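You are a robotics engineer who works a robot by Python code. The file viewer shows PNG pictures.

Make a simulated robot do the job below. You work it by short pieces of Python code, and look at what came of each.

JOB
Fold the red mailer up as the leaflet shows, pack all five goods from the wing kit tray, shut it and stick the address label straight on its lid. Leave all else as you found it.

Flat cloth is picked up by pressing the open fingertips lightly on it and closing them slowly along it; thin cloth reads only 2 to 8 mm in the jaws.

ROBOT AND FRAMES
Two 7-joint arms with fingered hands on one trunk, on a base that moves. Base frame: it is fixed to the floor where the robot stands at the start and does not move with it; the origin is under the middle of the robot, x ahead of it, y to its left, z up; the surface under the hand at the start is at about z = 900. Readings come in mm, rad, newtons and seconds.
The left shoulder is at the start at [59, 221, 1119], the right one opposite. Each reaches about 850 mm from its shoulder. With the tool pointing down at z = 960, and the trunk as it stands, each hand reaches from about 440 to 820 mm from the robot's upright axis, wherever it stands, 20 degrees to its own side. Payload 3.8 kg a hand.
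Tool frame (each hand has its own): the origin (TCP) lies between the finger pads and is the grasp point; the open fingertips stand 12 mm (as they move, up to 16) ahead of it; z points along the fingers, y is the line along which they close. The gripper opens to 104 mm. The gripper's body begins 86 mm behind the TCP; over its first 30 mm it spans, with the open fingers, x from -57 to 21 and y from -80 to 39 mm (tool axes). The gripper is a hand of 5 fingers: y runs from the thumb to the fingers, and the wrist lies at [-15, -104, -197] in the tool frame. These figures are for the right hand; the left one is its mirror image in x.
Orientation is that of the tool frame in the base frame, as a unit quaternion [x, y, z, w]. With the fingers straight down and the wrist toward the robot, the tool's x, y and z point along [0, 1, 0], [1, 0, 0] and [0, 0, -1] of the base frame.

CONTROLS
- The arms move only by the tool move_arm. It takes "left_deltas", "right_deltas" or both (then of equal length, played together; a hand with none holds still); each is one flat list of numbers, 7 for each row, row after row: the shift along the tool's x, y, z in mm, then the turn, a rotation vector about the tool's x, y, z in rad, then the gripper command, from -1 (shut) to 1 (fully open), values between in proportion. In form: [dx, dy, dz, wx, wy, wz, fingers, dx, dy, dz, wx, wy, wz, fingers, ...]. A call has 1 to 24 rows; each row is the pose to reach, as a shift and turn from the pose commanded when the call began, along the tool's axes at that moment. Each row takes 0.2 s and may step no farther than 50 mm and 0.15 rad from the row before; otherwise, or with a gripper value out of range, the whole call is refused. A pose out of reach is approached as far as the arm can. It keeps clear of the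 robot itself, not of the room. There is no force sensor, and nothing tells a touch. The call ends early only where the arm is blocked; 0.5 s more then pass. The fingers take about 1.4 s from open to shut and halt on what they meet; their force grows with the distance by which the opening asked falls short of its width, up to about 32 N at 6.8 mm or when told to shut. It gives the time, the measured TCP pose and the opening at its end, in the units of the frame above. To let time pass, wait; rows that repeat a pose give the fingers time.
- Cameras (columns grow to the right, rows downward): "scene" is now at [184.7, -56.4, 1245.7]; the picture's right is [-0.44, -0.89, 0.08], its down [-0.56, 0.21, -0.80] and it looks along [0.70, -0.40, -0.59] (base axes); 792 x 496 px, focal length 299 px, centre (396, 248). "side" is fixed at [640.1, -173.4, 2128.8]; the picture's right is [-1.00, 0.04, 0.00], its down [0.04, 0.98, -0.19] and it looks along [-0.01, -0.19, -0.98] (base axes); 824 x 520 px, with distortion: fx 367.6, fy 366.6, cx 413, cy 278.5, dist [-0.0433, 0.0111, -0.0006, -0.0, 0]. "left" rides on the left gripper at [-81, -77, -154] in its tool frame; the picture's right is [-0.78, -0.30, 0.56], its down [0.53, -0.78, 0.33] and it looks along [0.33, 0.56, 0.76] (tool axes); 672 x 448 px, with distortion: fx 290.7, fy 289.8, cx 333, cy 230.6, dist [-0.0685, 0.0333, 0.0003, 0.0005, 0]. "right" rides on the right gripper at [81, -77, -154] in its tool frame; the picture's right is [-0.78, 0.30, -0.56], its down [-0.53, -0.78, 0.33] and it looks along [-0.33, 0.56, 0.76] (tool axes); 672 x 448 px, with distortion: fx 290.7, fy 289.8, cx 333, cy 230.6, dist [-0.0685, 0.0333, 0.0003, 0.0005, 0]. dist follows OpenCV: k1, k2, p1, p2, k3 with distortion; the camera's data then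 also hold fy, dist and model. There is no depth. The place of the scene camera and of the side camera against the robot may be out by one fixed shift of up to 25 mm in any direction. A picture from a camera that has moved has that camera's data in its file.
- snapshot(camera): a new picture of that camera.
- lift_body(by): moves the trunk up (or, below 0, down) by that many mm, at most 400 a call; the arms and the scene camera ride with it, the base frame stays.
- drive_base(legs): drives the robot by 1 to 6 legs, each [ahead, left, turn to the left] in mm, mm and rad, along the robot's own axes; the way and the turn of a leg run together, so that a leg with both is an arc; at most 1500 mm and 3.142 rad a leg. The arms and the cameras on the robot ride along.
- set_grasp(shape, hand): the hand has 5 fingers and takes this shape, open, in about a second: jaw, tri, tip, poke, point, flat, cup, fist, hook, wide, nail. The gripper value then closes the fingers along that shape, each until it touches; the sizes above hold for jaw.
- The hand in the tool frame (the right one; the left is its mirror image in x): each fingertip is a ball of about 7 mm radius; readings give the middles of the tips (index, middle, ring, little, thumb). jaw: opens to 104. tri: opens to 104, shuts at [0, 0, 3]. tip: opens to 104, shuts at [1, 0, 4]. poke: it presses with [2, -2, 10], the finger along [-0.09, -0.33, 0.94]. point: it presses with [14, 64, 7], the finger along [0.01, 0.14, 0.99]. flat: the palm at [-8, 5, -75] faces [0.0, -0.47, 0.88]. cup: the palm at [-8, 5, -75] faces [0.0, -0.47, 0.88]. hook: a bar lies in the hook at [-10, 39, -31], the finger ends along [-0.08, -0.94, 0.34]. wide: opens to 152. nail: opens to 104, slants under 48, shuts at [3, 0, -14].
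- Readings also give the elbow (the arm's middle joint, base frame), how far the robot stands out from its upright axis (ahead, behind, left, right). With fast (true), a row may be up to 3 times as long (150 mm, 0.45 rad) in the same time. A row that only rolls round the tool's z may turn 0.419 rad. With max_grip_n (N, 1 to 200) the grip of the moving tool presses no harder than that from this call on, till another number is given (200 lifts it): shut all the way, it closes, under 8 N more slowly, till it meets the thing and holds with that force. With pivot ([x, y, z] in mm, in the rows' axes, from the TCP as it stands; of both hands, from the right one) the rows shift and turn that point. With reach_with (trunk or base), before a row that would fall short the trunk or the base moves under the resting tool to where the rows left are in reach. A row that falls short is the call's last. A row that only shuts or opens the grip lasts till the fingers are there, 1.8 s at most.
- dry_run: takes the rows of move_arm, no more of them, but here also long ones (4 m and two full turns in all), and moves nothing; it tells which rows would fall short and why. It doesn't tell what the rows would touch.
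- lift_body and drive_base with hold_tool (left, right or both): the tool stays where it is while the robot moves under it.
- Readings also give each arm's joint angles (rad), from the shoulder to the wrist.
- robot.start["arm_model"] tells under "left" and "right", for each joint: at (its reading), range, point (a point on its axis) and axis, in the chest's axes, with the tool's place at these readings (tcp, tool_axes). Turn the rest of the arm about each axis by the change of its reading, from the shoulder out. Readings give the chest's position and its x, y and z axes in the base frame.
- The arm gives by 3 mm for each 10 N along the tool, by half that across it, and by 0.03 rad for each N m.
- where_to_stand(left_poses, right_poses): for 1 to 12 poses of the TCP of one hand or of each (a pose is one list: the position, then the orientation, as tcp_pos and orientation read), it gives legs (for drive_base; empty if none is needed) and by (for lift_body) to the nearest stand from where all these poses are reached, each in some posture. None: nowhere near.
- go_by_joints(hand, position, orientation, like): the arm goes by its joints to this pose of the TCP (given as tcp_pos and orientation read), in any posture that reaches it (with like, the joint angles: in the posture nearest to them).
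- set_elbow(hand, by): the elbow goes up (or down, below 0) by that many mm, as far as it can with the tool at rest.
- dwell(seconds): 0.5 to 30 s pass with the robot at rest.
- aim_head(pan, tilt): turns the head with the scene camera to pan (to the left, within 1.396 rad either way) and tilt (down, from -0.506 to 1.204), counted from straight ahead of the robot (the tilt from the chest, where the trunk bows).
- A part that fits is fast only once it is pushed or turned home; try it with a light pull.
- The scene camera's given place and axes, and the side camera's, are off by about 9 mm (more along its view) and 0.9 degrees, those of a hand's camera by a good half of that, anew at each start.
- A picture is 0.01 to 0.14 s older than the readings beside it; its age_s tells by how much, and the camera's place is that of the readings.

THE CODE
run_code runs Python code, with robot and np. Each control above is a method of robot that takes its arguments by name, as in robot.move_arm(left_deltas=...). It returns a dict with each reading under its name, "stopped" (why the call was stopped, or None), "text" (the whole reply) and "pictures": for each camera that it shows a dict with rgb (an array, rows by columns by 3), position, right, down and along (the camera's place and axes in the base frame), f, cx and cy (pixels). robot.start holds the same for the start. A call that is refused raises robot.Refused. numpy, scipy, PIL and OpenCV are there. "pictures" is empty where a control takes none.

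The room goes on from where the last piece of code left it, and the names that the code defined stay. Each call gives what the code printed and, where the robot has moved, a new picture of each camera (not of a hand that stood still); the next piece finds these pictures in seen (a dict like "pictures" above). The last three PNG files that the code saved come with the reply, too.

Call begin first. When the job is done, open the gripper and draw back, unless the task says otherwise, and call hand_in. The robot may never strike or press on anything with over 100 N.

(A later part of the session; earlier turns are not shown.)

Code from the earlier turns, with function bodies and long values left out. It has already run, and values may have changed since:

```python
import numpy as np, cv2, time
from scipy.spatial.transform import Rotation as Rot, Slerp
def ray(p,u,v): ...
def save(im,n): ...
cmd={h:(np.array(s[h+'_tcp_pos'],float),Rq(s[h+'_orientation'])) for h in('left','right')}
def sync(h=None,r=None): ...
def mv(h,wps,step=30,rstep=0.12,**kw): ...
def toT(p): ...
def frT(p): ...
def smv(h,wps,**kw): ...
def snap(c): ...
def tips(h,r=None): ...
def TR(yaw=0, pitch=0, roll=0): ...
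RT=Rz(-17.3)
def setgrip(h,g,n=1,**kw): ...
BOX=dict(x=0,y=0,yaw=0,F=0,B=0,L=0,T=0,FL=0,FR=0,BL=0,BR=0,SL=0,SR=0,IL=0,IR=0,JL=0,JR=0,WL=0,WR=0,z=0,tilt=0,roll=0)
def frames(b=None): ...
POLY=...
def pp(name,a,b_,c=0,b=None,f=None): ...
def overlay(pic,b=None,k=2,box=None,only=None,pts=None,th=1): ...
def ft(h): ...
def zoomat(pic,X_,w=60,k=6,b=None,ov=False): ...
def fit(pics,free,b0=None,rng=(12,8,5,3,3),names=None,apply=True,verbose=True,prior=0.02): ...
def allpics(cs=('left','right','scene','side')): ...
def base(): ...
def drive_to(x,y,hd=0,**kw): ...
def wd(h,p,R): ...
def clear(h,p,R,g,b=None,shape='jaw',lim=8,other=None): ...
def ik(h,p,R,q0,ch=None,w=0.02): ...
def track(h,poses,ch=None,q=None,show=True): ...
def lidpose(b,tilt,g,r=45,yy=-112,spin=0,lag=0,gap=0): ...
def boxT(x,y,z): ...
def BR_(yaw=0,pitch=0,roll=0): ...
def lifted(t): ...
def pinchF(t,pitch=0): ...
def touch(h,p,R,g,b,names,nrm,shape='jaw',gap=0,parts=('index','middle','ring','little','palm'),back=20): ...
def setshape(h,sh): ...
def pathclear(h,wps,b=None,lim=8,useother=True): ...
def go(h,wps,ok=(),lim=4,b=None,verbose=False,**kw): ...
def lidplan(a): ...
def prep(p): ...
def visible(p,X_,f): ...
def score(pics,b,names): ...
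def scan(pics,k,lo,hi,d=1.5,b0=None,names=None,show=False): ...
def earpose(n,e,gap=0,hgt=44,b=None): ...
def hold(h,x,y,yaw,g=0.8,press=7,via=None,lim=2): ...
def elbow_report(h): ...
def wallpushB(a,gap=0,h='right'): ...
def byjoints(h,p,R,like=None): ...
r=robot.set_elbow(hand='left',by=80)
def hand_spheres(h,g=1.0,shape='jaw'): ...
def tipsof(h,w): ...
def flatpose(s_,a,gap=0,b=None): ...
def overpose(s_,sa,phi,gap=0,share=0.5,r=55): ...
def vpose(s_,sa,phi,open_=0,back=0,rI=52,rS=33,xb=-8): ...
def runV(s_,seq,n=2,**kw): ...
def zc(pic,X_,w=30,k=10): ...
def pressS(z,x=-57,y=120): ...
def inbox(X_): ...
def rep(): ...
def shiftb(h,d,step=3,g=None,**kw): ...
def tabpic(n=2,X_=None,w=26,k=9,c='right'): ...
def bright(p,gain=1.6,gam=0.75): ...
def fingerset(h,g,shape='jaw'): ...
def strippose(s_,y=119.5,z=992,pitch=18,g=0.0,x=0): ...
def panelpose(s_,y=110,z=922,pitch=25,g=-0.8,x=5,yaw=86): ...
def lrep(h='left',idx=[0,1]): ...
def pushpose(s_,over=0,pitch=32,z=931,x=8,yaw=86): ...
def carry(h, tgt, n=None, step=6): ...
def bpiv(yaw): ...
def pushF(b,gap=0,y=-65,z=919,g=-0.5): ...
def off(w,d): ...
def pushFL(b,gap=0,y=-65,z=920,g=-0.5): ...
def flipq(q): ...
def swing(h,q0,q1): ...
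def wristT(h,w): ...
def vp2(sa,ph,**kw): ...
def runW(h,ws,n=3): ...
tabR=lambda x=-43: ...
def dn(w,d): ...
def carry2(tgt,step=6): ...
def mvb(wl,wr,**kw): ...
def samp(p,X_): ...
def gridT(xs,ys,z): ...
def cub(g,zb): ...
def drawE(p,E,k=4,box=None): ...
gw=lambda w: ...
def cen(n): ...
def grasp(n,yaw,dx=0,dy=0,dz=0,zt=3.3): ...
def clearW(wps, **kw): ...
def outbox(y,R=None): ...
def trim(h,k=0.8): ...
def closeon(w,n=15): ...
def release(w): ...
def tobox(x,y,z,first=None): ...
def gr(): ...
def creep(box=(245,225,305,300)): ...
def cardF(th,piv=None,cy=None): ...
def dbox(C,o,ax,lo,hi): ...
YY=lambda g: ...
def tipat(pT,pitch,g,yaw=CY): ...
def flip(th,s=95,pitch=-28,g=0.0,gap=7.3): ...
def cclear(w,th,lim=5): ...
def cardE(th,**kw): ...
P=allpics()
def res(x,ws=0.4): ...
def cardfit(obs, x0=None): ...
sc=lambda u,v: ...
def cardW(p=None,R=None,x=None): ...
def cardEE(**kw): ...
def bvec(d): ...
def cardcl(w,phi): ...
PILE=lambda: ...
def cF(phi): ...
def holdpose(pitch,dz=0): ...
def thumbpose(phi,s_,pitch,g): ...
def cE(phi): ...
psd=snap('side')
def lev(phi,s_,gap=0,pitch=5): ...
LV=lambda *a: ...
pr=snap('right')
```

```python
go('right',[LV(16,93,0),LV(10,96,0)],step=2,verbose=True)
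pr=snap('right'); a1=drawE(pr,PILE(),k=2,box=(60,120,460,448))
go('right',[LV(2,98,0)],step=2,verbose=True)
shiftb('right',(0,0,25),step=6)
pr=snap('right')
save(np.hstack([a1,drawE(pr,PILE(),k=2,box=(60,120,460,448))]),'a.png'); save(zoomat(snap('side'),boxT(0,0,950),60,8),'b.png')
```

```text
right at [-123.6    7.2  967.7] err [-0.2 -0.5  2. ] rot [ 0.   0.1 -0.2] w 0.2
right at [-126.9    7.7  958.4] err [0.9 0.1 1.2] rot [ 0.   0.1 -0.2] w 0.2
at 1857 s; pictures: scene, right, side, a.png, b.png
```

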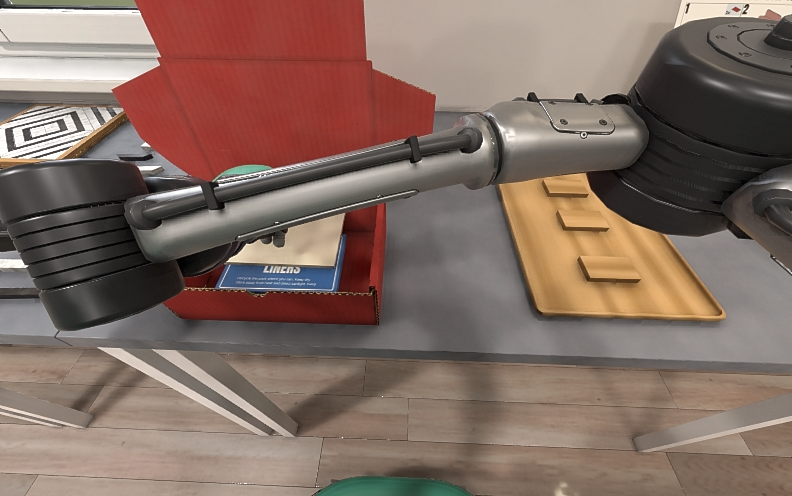

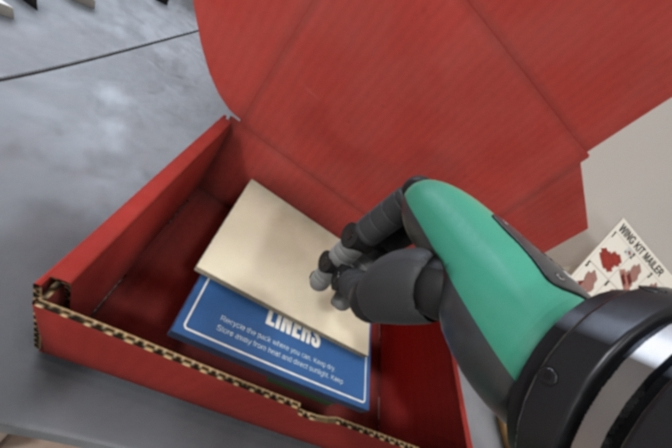

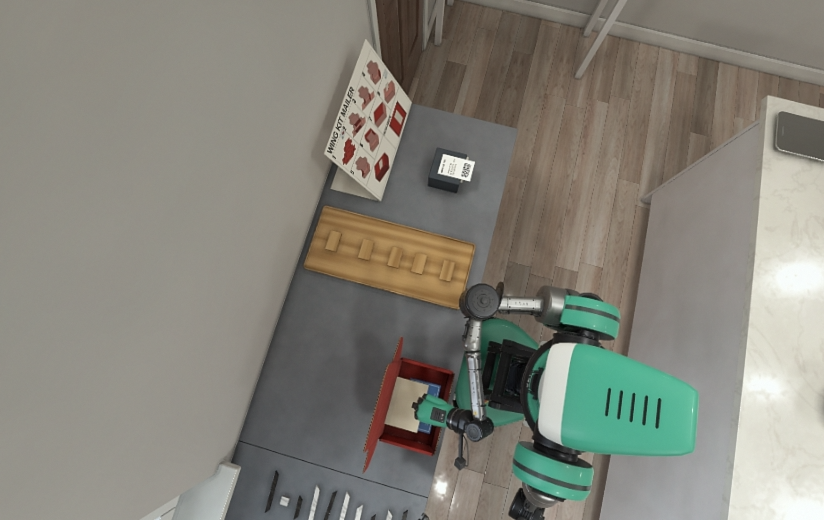

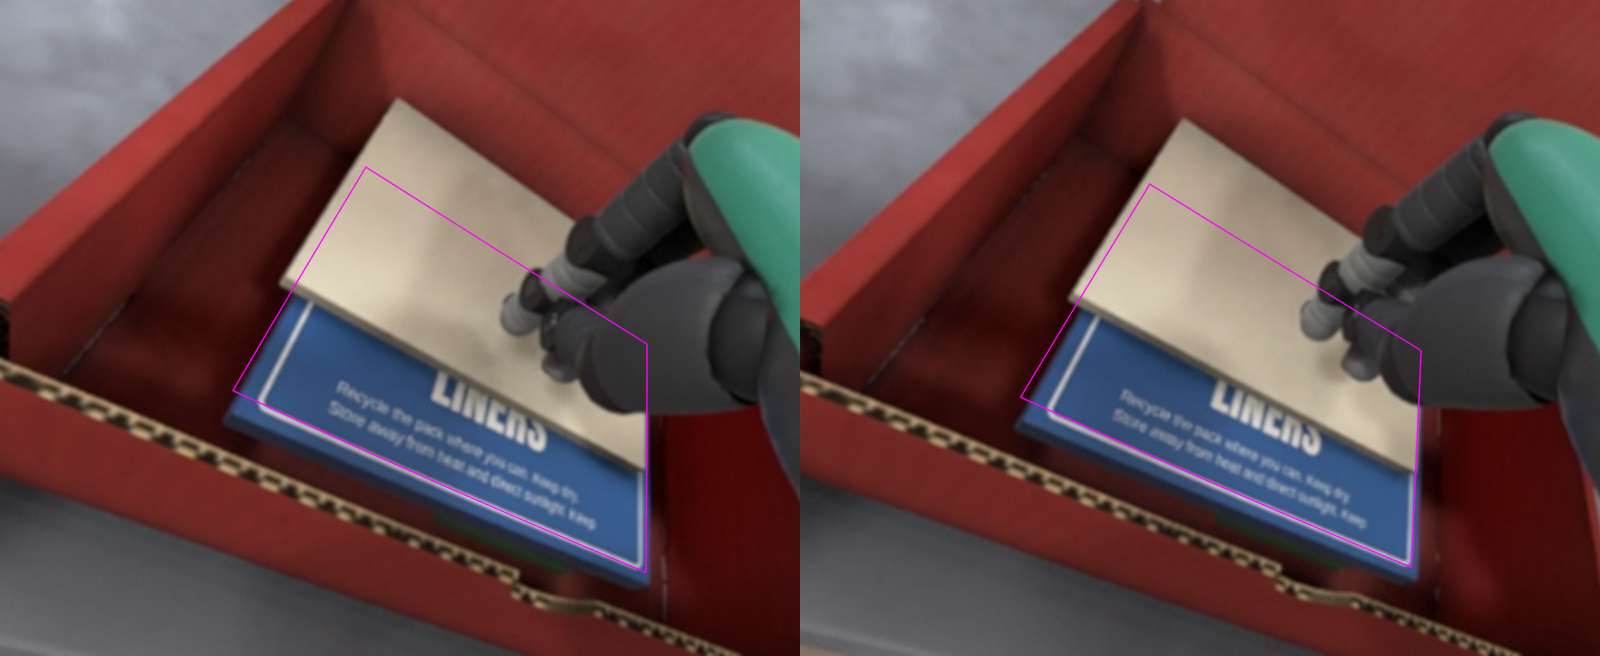

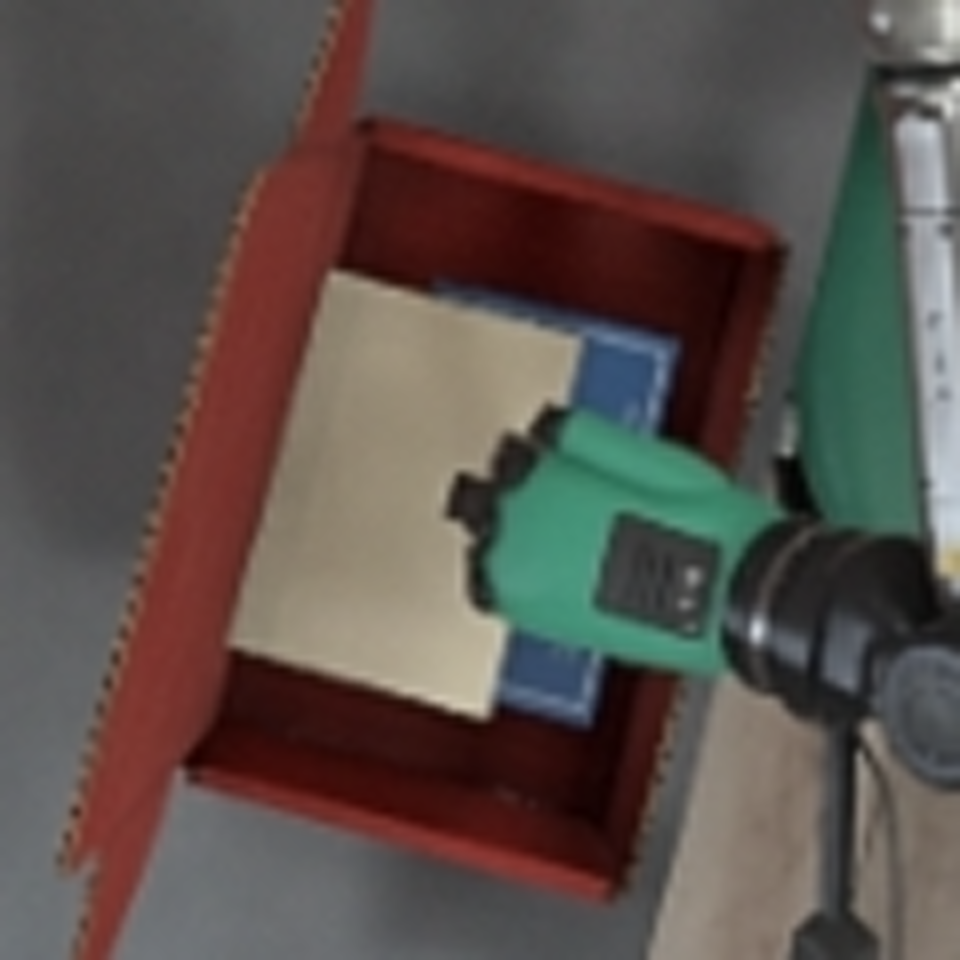

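```python
go('right',[(boxT(-20,6,1040),BR_(0,16),-1),(boxT(-45,-100,1070),BR_(0,10),-0.5),(frT((-150,-330,1070)),TR(0,10),0)],step=25,rstep=0.1)
setshape('right','jaw'); setgrip('right',1,2,max_grip_n=200,verbose=False)
drive_to(-620,0,0)
r=robot.aim_head(pan=0.0,tilt=0.55); sync(r=r)
P=allpics()
fit(P,['x','y','yaw','F','B','L','T','WL','WR'])
save(overlay(P[2],k=2),'a.png')
print(toT(cmd['left'][0]),toT(cmd['right'][0]))
```

```text
right hand would fall short: row 3 (row 3: joint 4 at its end (1 is at the shoulder); short by 71.0 mm and 0.0 rad; the last pose is in reach with the trunk moved by -50.0 mm; with reach_with the robot looks for a place from which the rows are in reach)
right fingertips at the last pose, as now bent (base frame): [[507.0, -307.0, 1069.0], [496.0, -323.0, 1072.0], [483.0, -334.0, 1134.0], [478.0, -345.0, 1139.0], [515.0, -318.0, 1076.0]]
Traceback (most recent call last):
  File "code191", line 1, in <module>
    go('right',[(boxT(-20,6,1040),BR_(0,16),-1),(boxT(-45,-100,1070),BR_(0,10),-0.5),(frT((-150,-330,1070)),TR(0,10),0)],step=25,rstep=0.1)
    ~~^^^^^^^^^^^^^^^^^^^^^^^^^^^^^^^^^^^^^^^^^^^^^^^^^^^^^^^^^^^^^^^^^^^^^^^^^^^^^^^^^^^^^^^^^^^^^^^^^^^^^^^^^^^^^^^^^^^^^^^^^^^^^^^^^^^^^
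  File "code44", line 16, in go
    return smv(h,wps,verbose=verbose,**kw)
  File "code8", line 9, in smv
    if not ok: print(t); raise RuntimeError('unreachable')
                         ^^^^^^^^^^^^^^^^^^^^^^^^^^^^^^^^^
RuntimeError: unreachable
at 1857 s; pictures: scene, side
```

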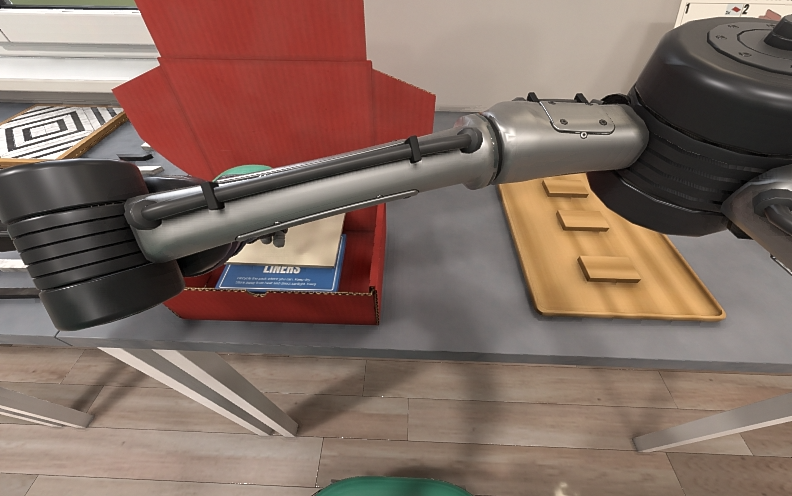

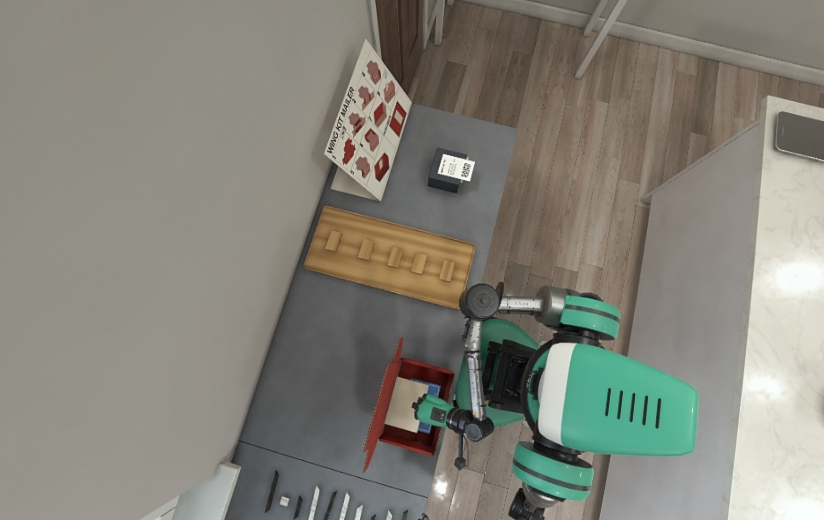

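```python
go('right',[(boxT(-20,6,1040),BR_(0,16),-1),(boxT(-25,-100,1070),BR_(0,3),-0.5),(frT((-125,-240,1070)),TR(0,0),0),(frT((-90,-400,1070)),TR(0,0),0)],step=25,rstep=0.1)
setshape('right','jaw'); setgrip('right',1,2,max_grip_n=200,verbose=False)
drive_to(-620,0,0)
r=robot.aim_head(pan=0.0,tilt=0.55); sync(r=r)
P=allpics()
fit(P,['x','y','yaw','F','B','L','T','WL','WR'])
save(overlay(P[2],k=2),'a.png')
print(toT(cmd['left'][0]),toT(cmd['right'][0]))
```

```text
base [-615.5    1.4   -0.2] None
{'x': -116.2, 'y': 1.9, 'yaw': -0.1, 'F': 87.1, 'B': 88.8, 'L': -7.9, 'T': 11.2, 'WL': 1.5, 'WR': 0.9} n 1956 med 0.47
[-309.337  439.058 1051.3  ] [-166.86  -241.668 1069.1  ]
at 1866 s; pictures: scene, right, left, side, a.png
```

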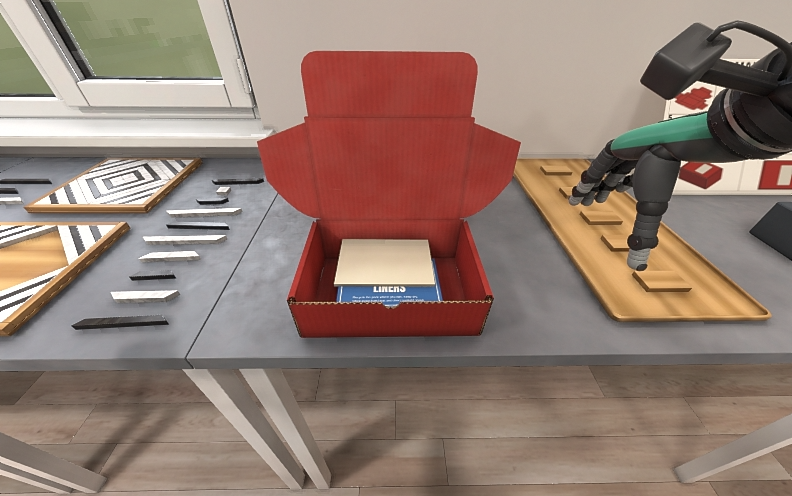

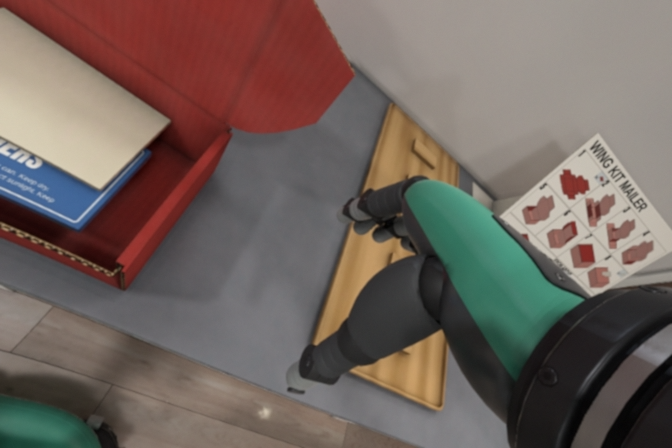

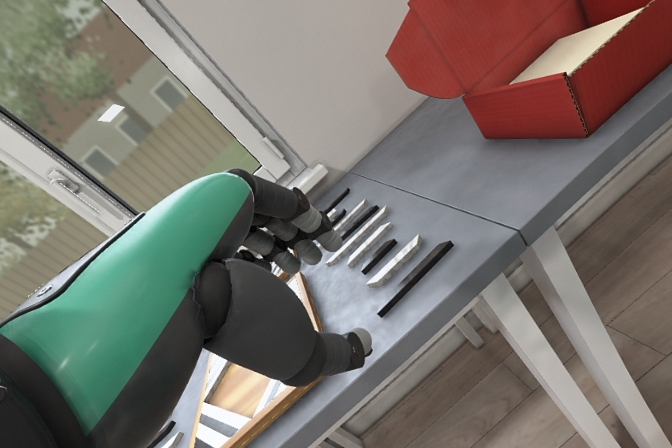

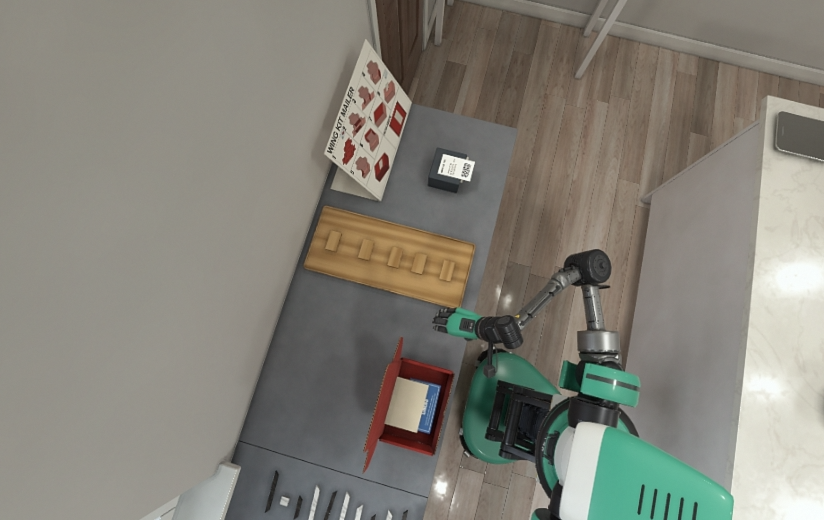

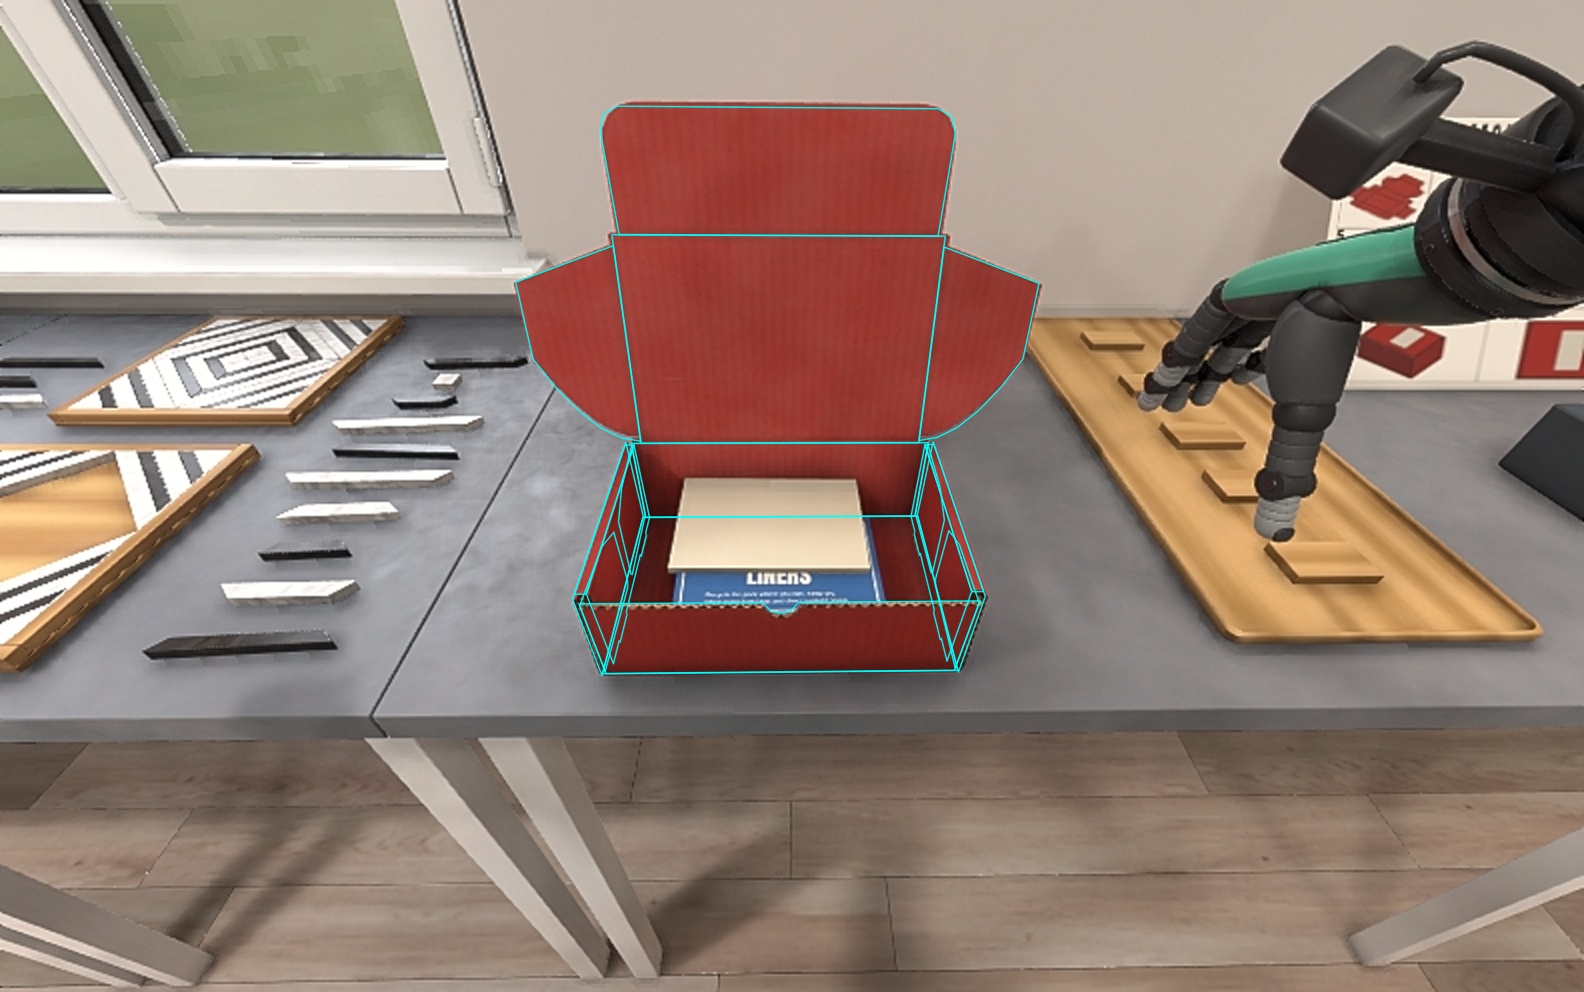

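```python
BOX['T']=2.0
fit(P,['x','y','yaw','B','L','WL','WR'],names=[n for n in POLY if n!='T'])
L0=BOX['L']
def wingpose(s_,th,dL,gap=0,a=None,b_=84,psi=0,g=1.0):
    h='left' if s_=='L' else 'right'; sg=1 if s_=='L' else -1
    b={'W'+s_:th,'L':L0+dL}; f=frames(b); Lf=f['L'][:3,:3]; Wf=f['W'+s_][:3,:3]
    if a is None: a=58-8*th/118
    up=Lf[:,0]; back=-Lf[:,2]; inw=-sg*Lf[:,1]
    R=np.c_[-sg*up,back,inw]; R=Rot.from_rotvec(up*np.radians(sg*psi)).as_matrix()@R
    tipw=pp('W'+s_,a,-sg*b_,-(1.5+7.3+gap),f=f)
    return (tipw-R@np.array([sg*2.5,YY(g),3.5]),R,g),b
DL=lambda th: np.interp(th,[0,15,35,50,65,90,118],[0,8,14,10,4,0,-2])
HL=(boxT(0,25,953.5),BR_(-20,0),-0.7); HR=(boxT(0,-18,953.5),BR_(20,0),-0.7)
for th in (0,20,35,50,65,80,100,118,128):
    w,b=wingpose('R',th,DL(th)); print(th,toT(w[0]).round(0),round(np.linalg.det(w[1])),round(wd('right',*w[:2])),clear('right',*w,b=b,shape='tri',lim=10,other=(*HL,'jaw')),clear('left',*HL,b=b,lim=25))
print(round(wd('left',*HL[:2])))
```

```text
{'x': -116.2, 'y': 1.8, 'yaw': -0.1, 'B': 89.0, 'L': -8.0, 'WL': 1.2, 'WR': 0.5} n 1829 med 0.46
0 [ -70. -175. 1076.] 1 422 {'WR': ('index1', -3.9)} {}
20 [-104. -173. 1068.] 1 395 {'WR': ('index2', 0.1)} {}
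35 [-124. -167. 1061.] 1 380 {'WR': ('middle2', 0.0)} {}
50 [-130. -158. 1067.] 1 367 {'WR': ('index2', -0.1)} {}
65 [-129. -147. 1078.] 1 358 {'WR': ('index2', -0.2)} {}
80 [-131. -134. 1082.] 1 351 {'WR': ('middle2', -0.2)} {}
100 [-128. -116. 1086.] 1 347 {'WR': ('middle2', -0.2)} {}
118 [-122. -101. 1088.] 1 349 {'WR': ('middle2', -0.1)} {}
128 [-118.  -93. 1087.] 1 351 {'WR': ('middle2', -0.1)} {}
383
at 1866 s; pictures: none, as the robot has not moved
```

```python
PS=lambda th: np.interp(th,[0,30,118],[-15,0,8])
WP=lambda s_,th,dL=None,**kw: wingpose(s_,th,DL(th) if dL is None else dL,psi=PS(th),**kw)
setshape('right','tri')
w0,b=WP('R',0,gap=12)
pre=(w0[0]+RT@np.array([0,-70,0]),w0[1],1.0)
go('right',[(frT((-130,-290,1080)),BR_(0,0,40),1.0),pre,w0],step=22,rstep=0.12,verbose=True)
go('left',[(frT((-230,220,1075)),TR(-20,10),-0.7),(boxT(-25,30,1040),HL[1],-0.7),(HL[0]+[0,0,15],HL[1],-0.7)],step=25,rstep=0.1,verbose=True)
print(trim('left'),trim('right'))
mv('left',[HL],step=4); print(inbox(tips('left')))
P=allpics(); save(overlay(P[1],k=2,only=['WR','L','SR']),'a.png')
```

```text
right at [ -55.  -188.1 1071.9] err [-0.1  1.8 -1.4] rot [-0.2 -0.   0. ] w 103.9
left hand would fall short: row 1, 2, 3 (row 1: joint 4 at its end (1 is at the shoulder); short by 138.0 mm and 0.209 rad; another posture of the arm reaches the last pose; with reach_with the robot looks for a place from which the rows are in reach)
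left fingertips at the last pose, as now bent (base frame): [[666.0, -8.0, 963.0], [677.0, 6.0, 963.0], [687.0, 19.0, 967.0], [698.0, 29.0, 979.0], [617.0, 37.0, 964.0]]
Traceback (most recent call last):
  File "code194", line 7, in <module>
    go('left',[(frT((-230,220,1075)),TR(-20,10),-0.7),(boxT(-25,30,1040),HL[1],-0.7),(HL[0]+[0,0,15],HL[1],-0.7)],step=25,rstep=0.1,verbose=True)
    ~~^^^^^^^^^^^^^^^^^^^^^^^^^^^^^^^^^^^^^^^^^^^^^^^^^^^^^^^^^^^^^^^^^^^^^^^^^^^^^^^^^^^^^^^^^^^^^^^^^^^^^^^^^^^^^^^^^^^^^^^^^^^^^^^^^^^^^^^^^^^
  File "code44", line 16, in go
    return smv(h,wps,verbose=verbose,**kw)
  File "code8", line 9, in smv
    if not ok: print(t); raise RuntimeError('unreachable')
                         ^^^^^^^^^^^^^^^^^^^^^^^^^^^^^^^^^
RuntimeError: unreachable
at 1871 s; pictures: scene, right, side
```

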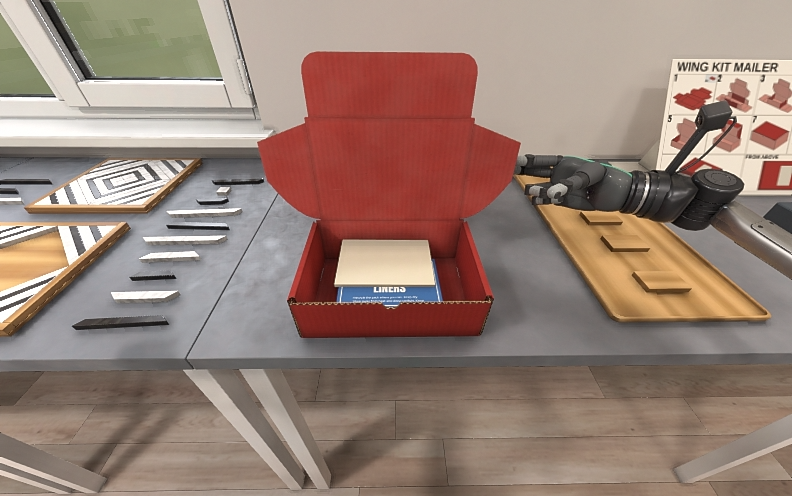

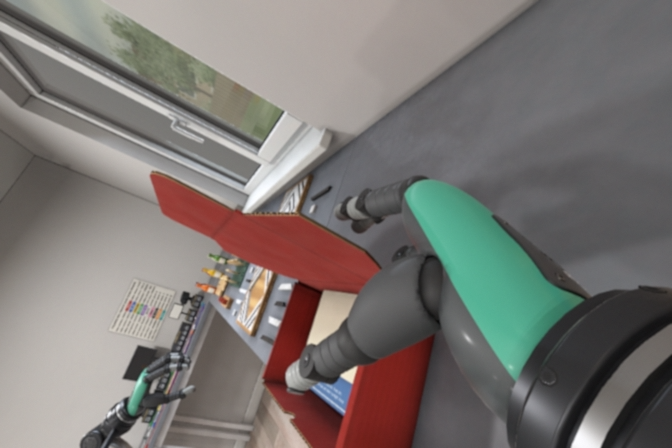

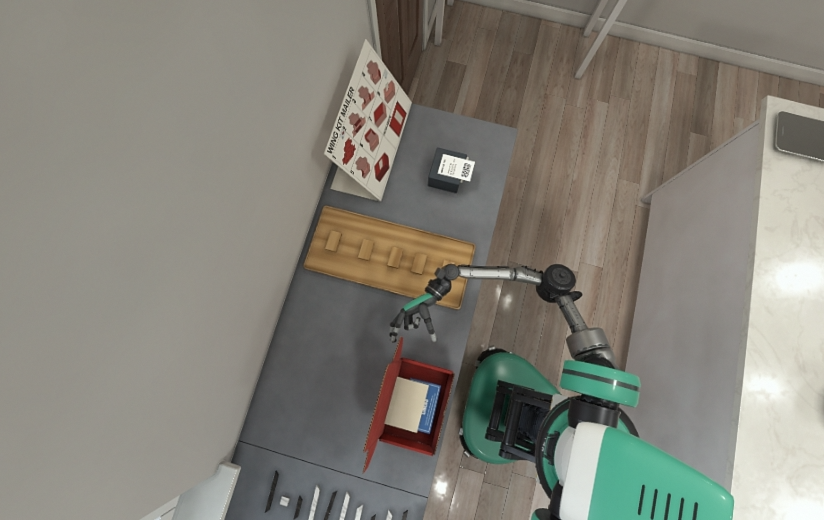

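```python
wps=[(frT((-190,400,1075)),TR(-20,5),-0.7),(frT((-160,230,1075)),TR(-20,0),-0.7),(boxT(-25,30,1040),HL[1],-0.7),(HL[0]+[0,0,15],HL[1],-0.7)]
print([round(wd('left',*w[:2])) for w in wps])
go('left',wps,step=25,rstep=0.1,verbose=True)
print(trim('left'),trim('right'))
mv('left',[HL],step=4); print(inbox(tips('left')))
P=allpics(); save(overlay(P[1],k=2,only=['WR','L','SR']),'a.png')
```

```text
[375, 343, 371, 384]
left at [-118.5   27.4  966.1] err [-2.3  0.5 -2.4] rot [0.2 0.1 0.2] w 15.8
[-2.3  0.5 -2.4] [-0.2  1.4 -1.1]
left at [-115.9   25.1  956.2] err [ 0.3 -1.8  2.7] rot [ 0.2 -0.   0.2] w 15.8
[[ 11.1  12.4 952.3]
 [ 17.2  28.2 952. ]
 [ 24.8  43.7 956.3]
 [ 31.7  56.5 968.4]
 [-14.9  29.3 953.4]]
at 1879 s; pictures: scene, left, side, a.png
```

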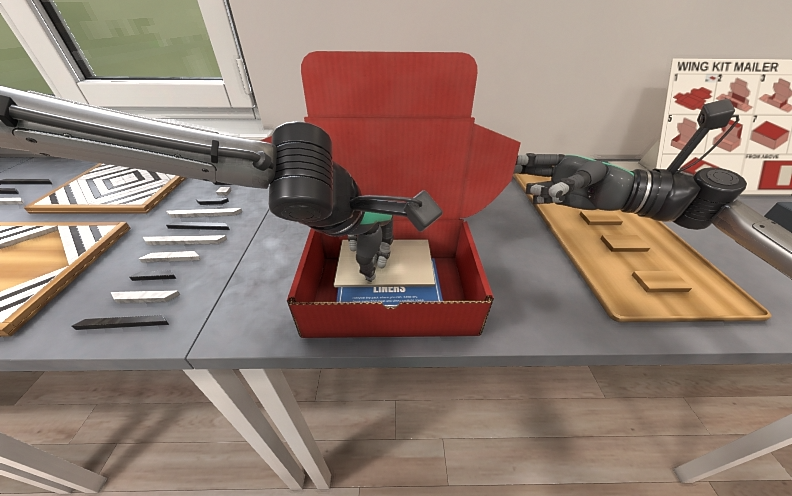

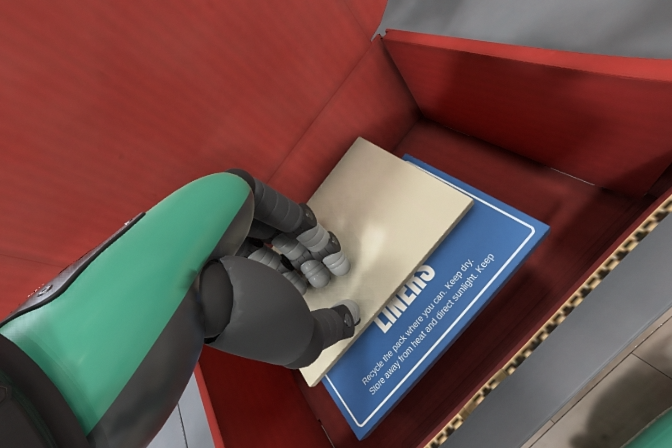

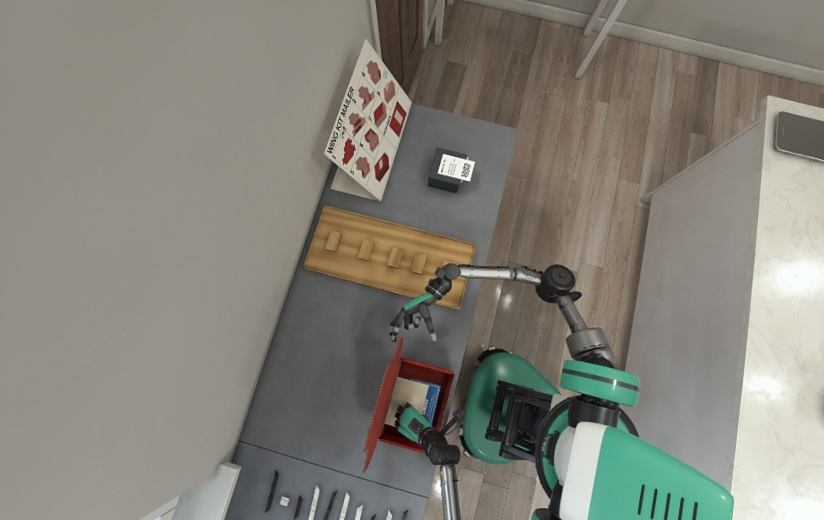

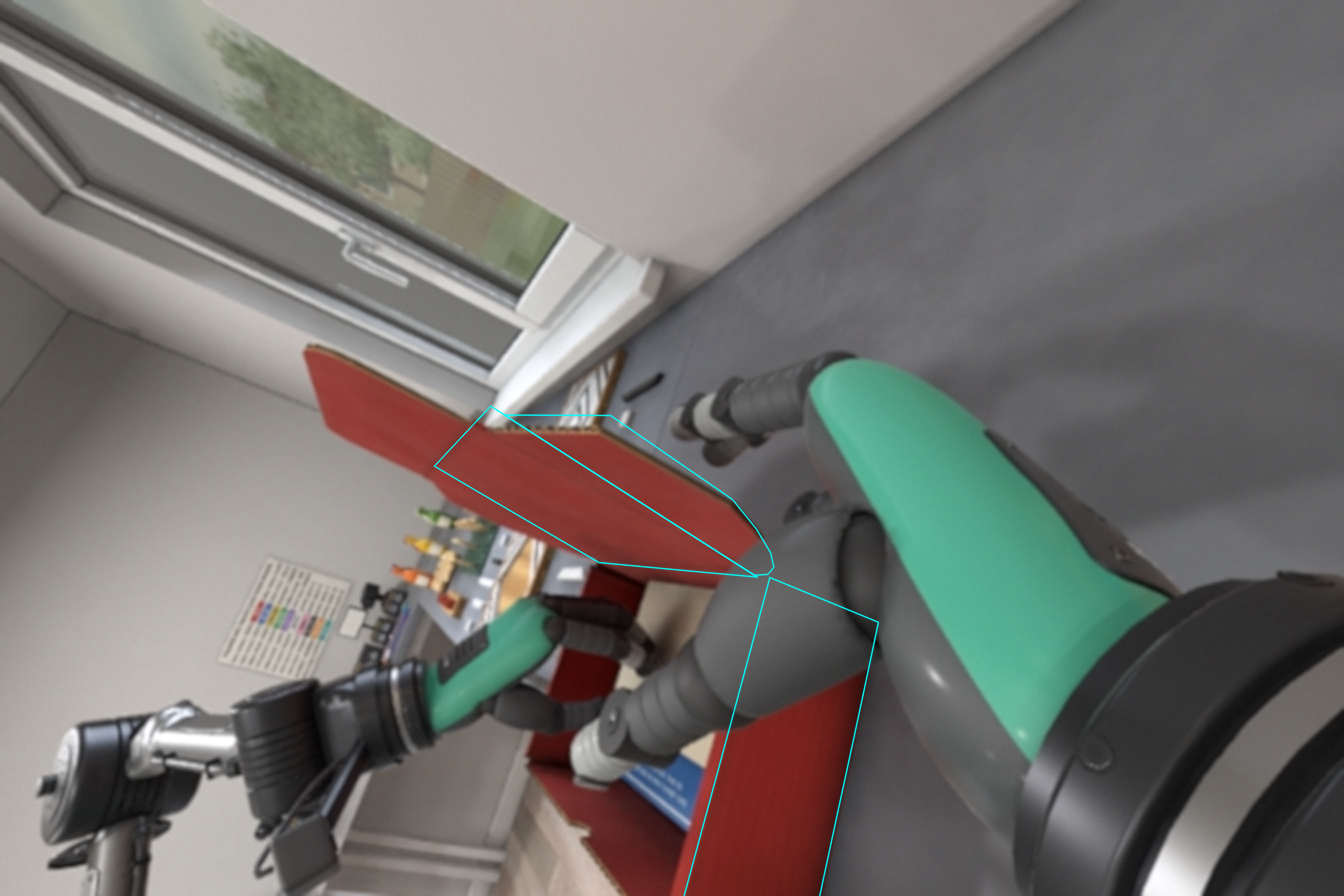

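```python
BOX['L']=-5.3
fit(P,['B','L','T','WL','WR'],rng=(8,5,3,3)); L0=BOX['L']
mv('left',[(HL[0]-[0,0,8],HL[1])],step=2.5); print(inbox(tips('left'))[[0,1,4]])
def runwing(s_,ths,**kw):
    h='left' if s_=='L' else 'right'; ws=[WP(s_,t,**kw)[0] for t in ths]
    smv(h,ws,step=4,rstep=0.05,verbose=True); BOX.update(WP(s_,ths[-1],**kw)[1])
mv('right',[WP('R',0,gap=3)[0]],step=4,verbose=False)
runwing('R',[0,8,15,25,35,43,50])
P=allpics(); fit(P,['x','y','yaw','B','L','WR'],rng=(14,8,5,3,3)); save(overlay(P[1],k=2,only=['WR','L','SR','T']),'a.png')
```

```text
{'B': 90.5, 'L': -6.5, 'T': 3.0, 'WL': -1.2, 'WR': -1.1} n 2017 med 0.5
left at [-115.8   25.   956.4] err [ 0.4 -1.9 10.9] rot [-0.2  0.  -0. ] w 15.8
[[ 11.1  12.3 952.5]
 [ 17.3  28.  952.2]
 [-14.   29.7 953.9]]
right at [-136.8 -159.8 1065.1] err [-0.  -3.2  3.2] rot [ 0.1 -0.2 -0.4] w 100.4
{'x': -116.8, 'y': 1.8, 'yaw': 0.1, 'B': 91.0, 'L': 7.4, 'WR': 46.5} n 1951 med 0.49
at 1887 s; pictures: scene, right, side, a.png
```

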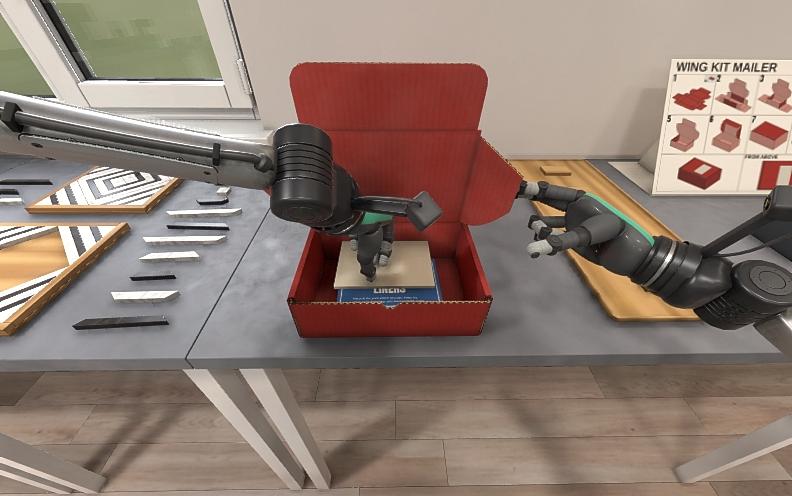

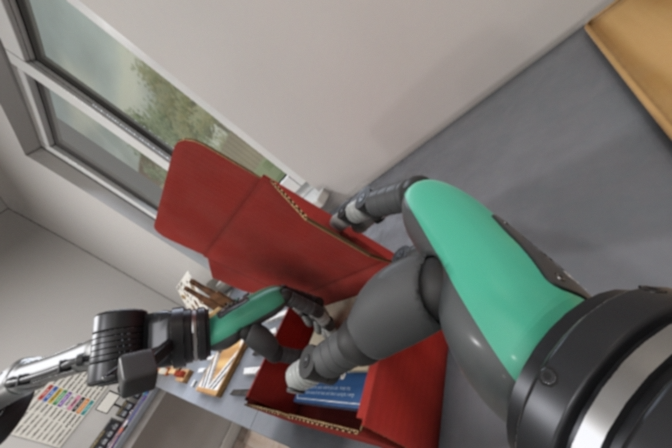

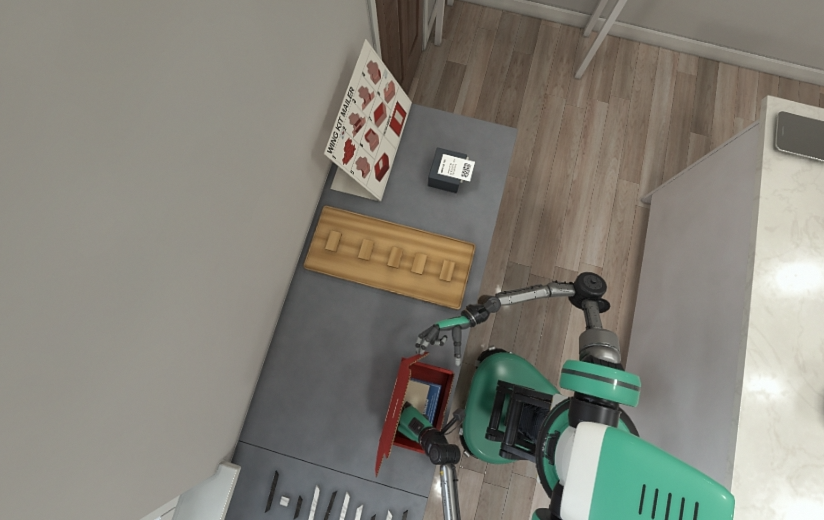

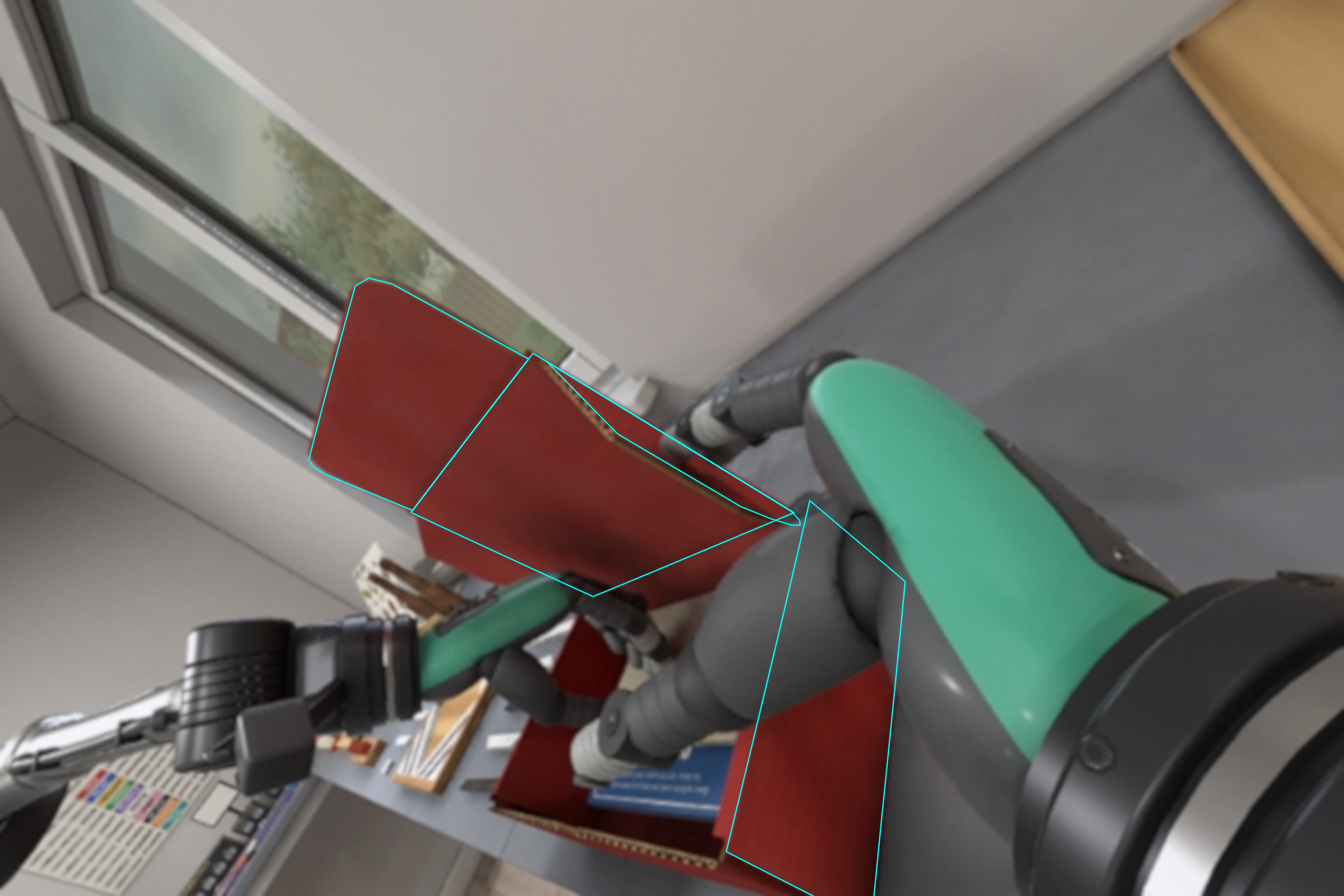

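```python
def onwing(s_):
    h='left' if s_=='L' else 'right'; M=frames()['W'+s_]; return ((tips(h)-M[:3,3])@M[:3,:3]).round(1)[[0,1]].tolist()
print(onwing('R'),ft('right')[[0,1,4]])
shiftb('left',(0,0,2.5))
runwing('R',[57,65,75,85,92])
P=allpics(); fit(P,['x','y','yaw','B','L','WR'],rng=(14,8,5,3,3)); save(overlay(P[1],k=2,only=['WR','L','SR','T']),'a.png'); print(onwing('R'),ft('right')[[0,1,4]])
```

```text
[[57.0, 100.7, -6.1], [52.9, 83.7, -13.4]] [[  7.7  49.6   5.1]
 [ -8.7  58.9   3. ]
 [ -0.6 -59.9   1.9]]
right at [-139.7 -120.6 1082.3] err [-1.2 -2.7  3. ] rot [-0.2 -0.4 -0. ] w 101.3
{'x': -116.0, 'y': 1.6, 'yaw': 0.1, 'B': 90.2, 'L': 0.8, 'WR': 91.1} n 1815 med 0.49
[[50.6, 105.2, -7.7], [45.7, 86.7, -11.0]] [[  9.1  51.8   5.6]
 [ -8.7  58.9   3. ]
 [ -0.6 -59.9   1.9]]
at 1891 s; pictures: scene, right, side, a.png
```

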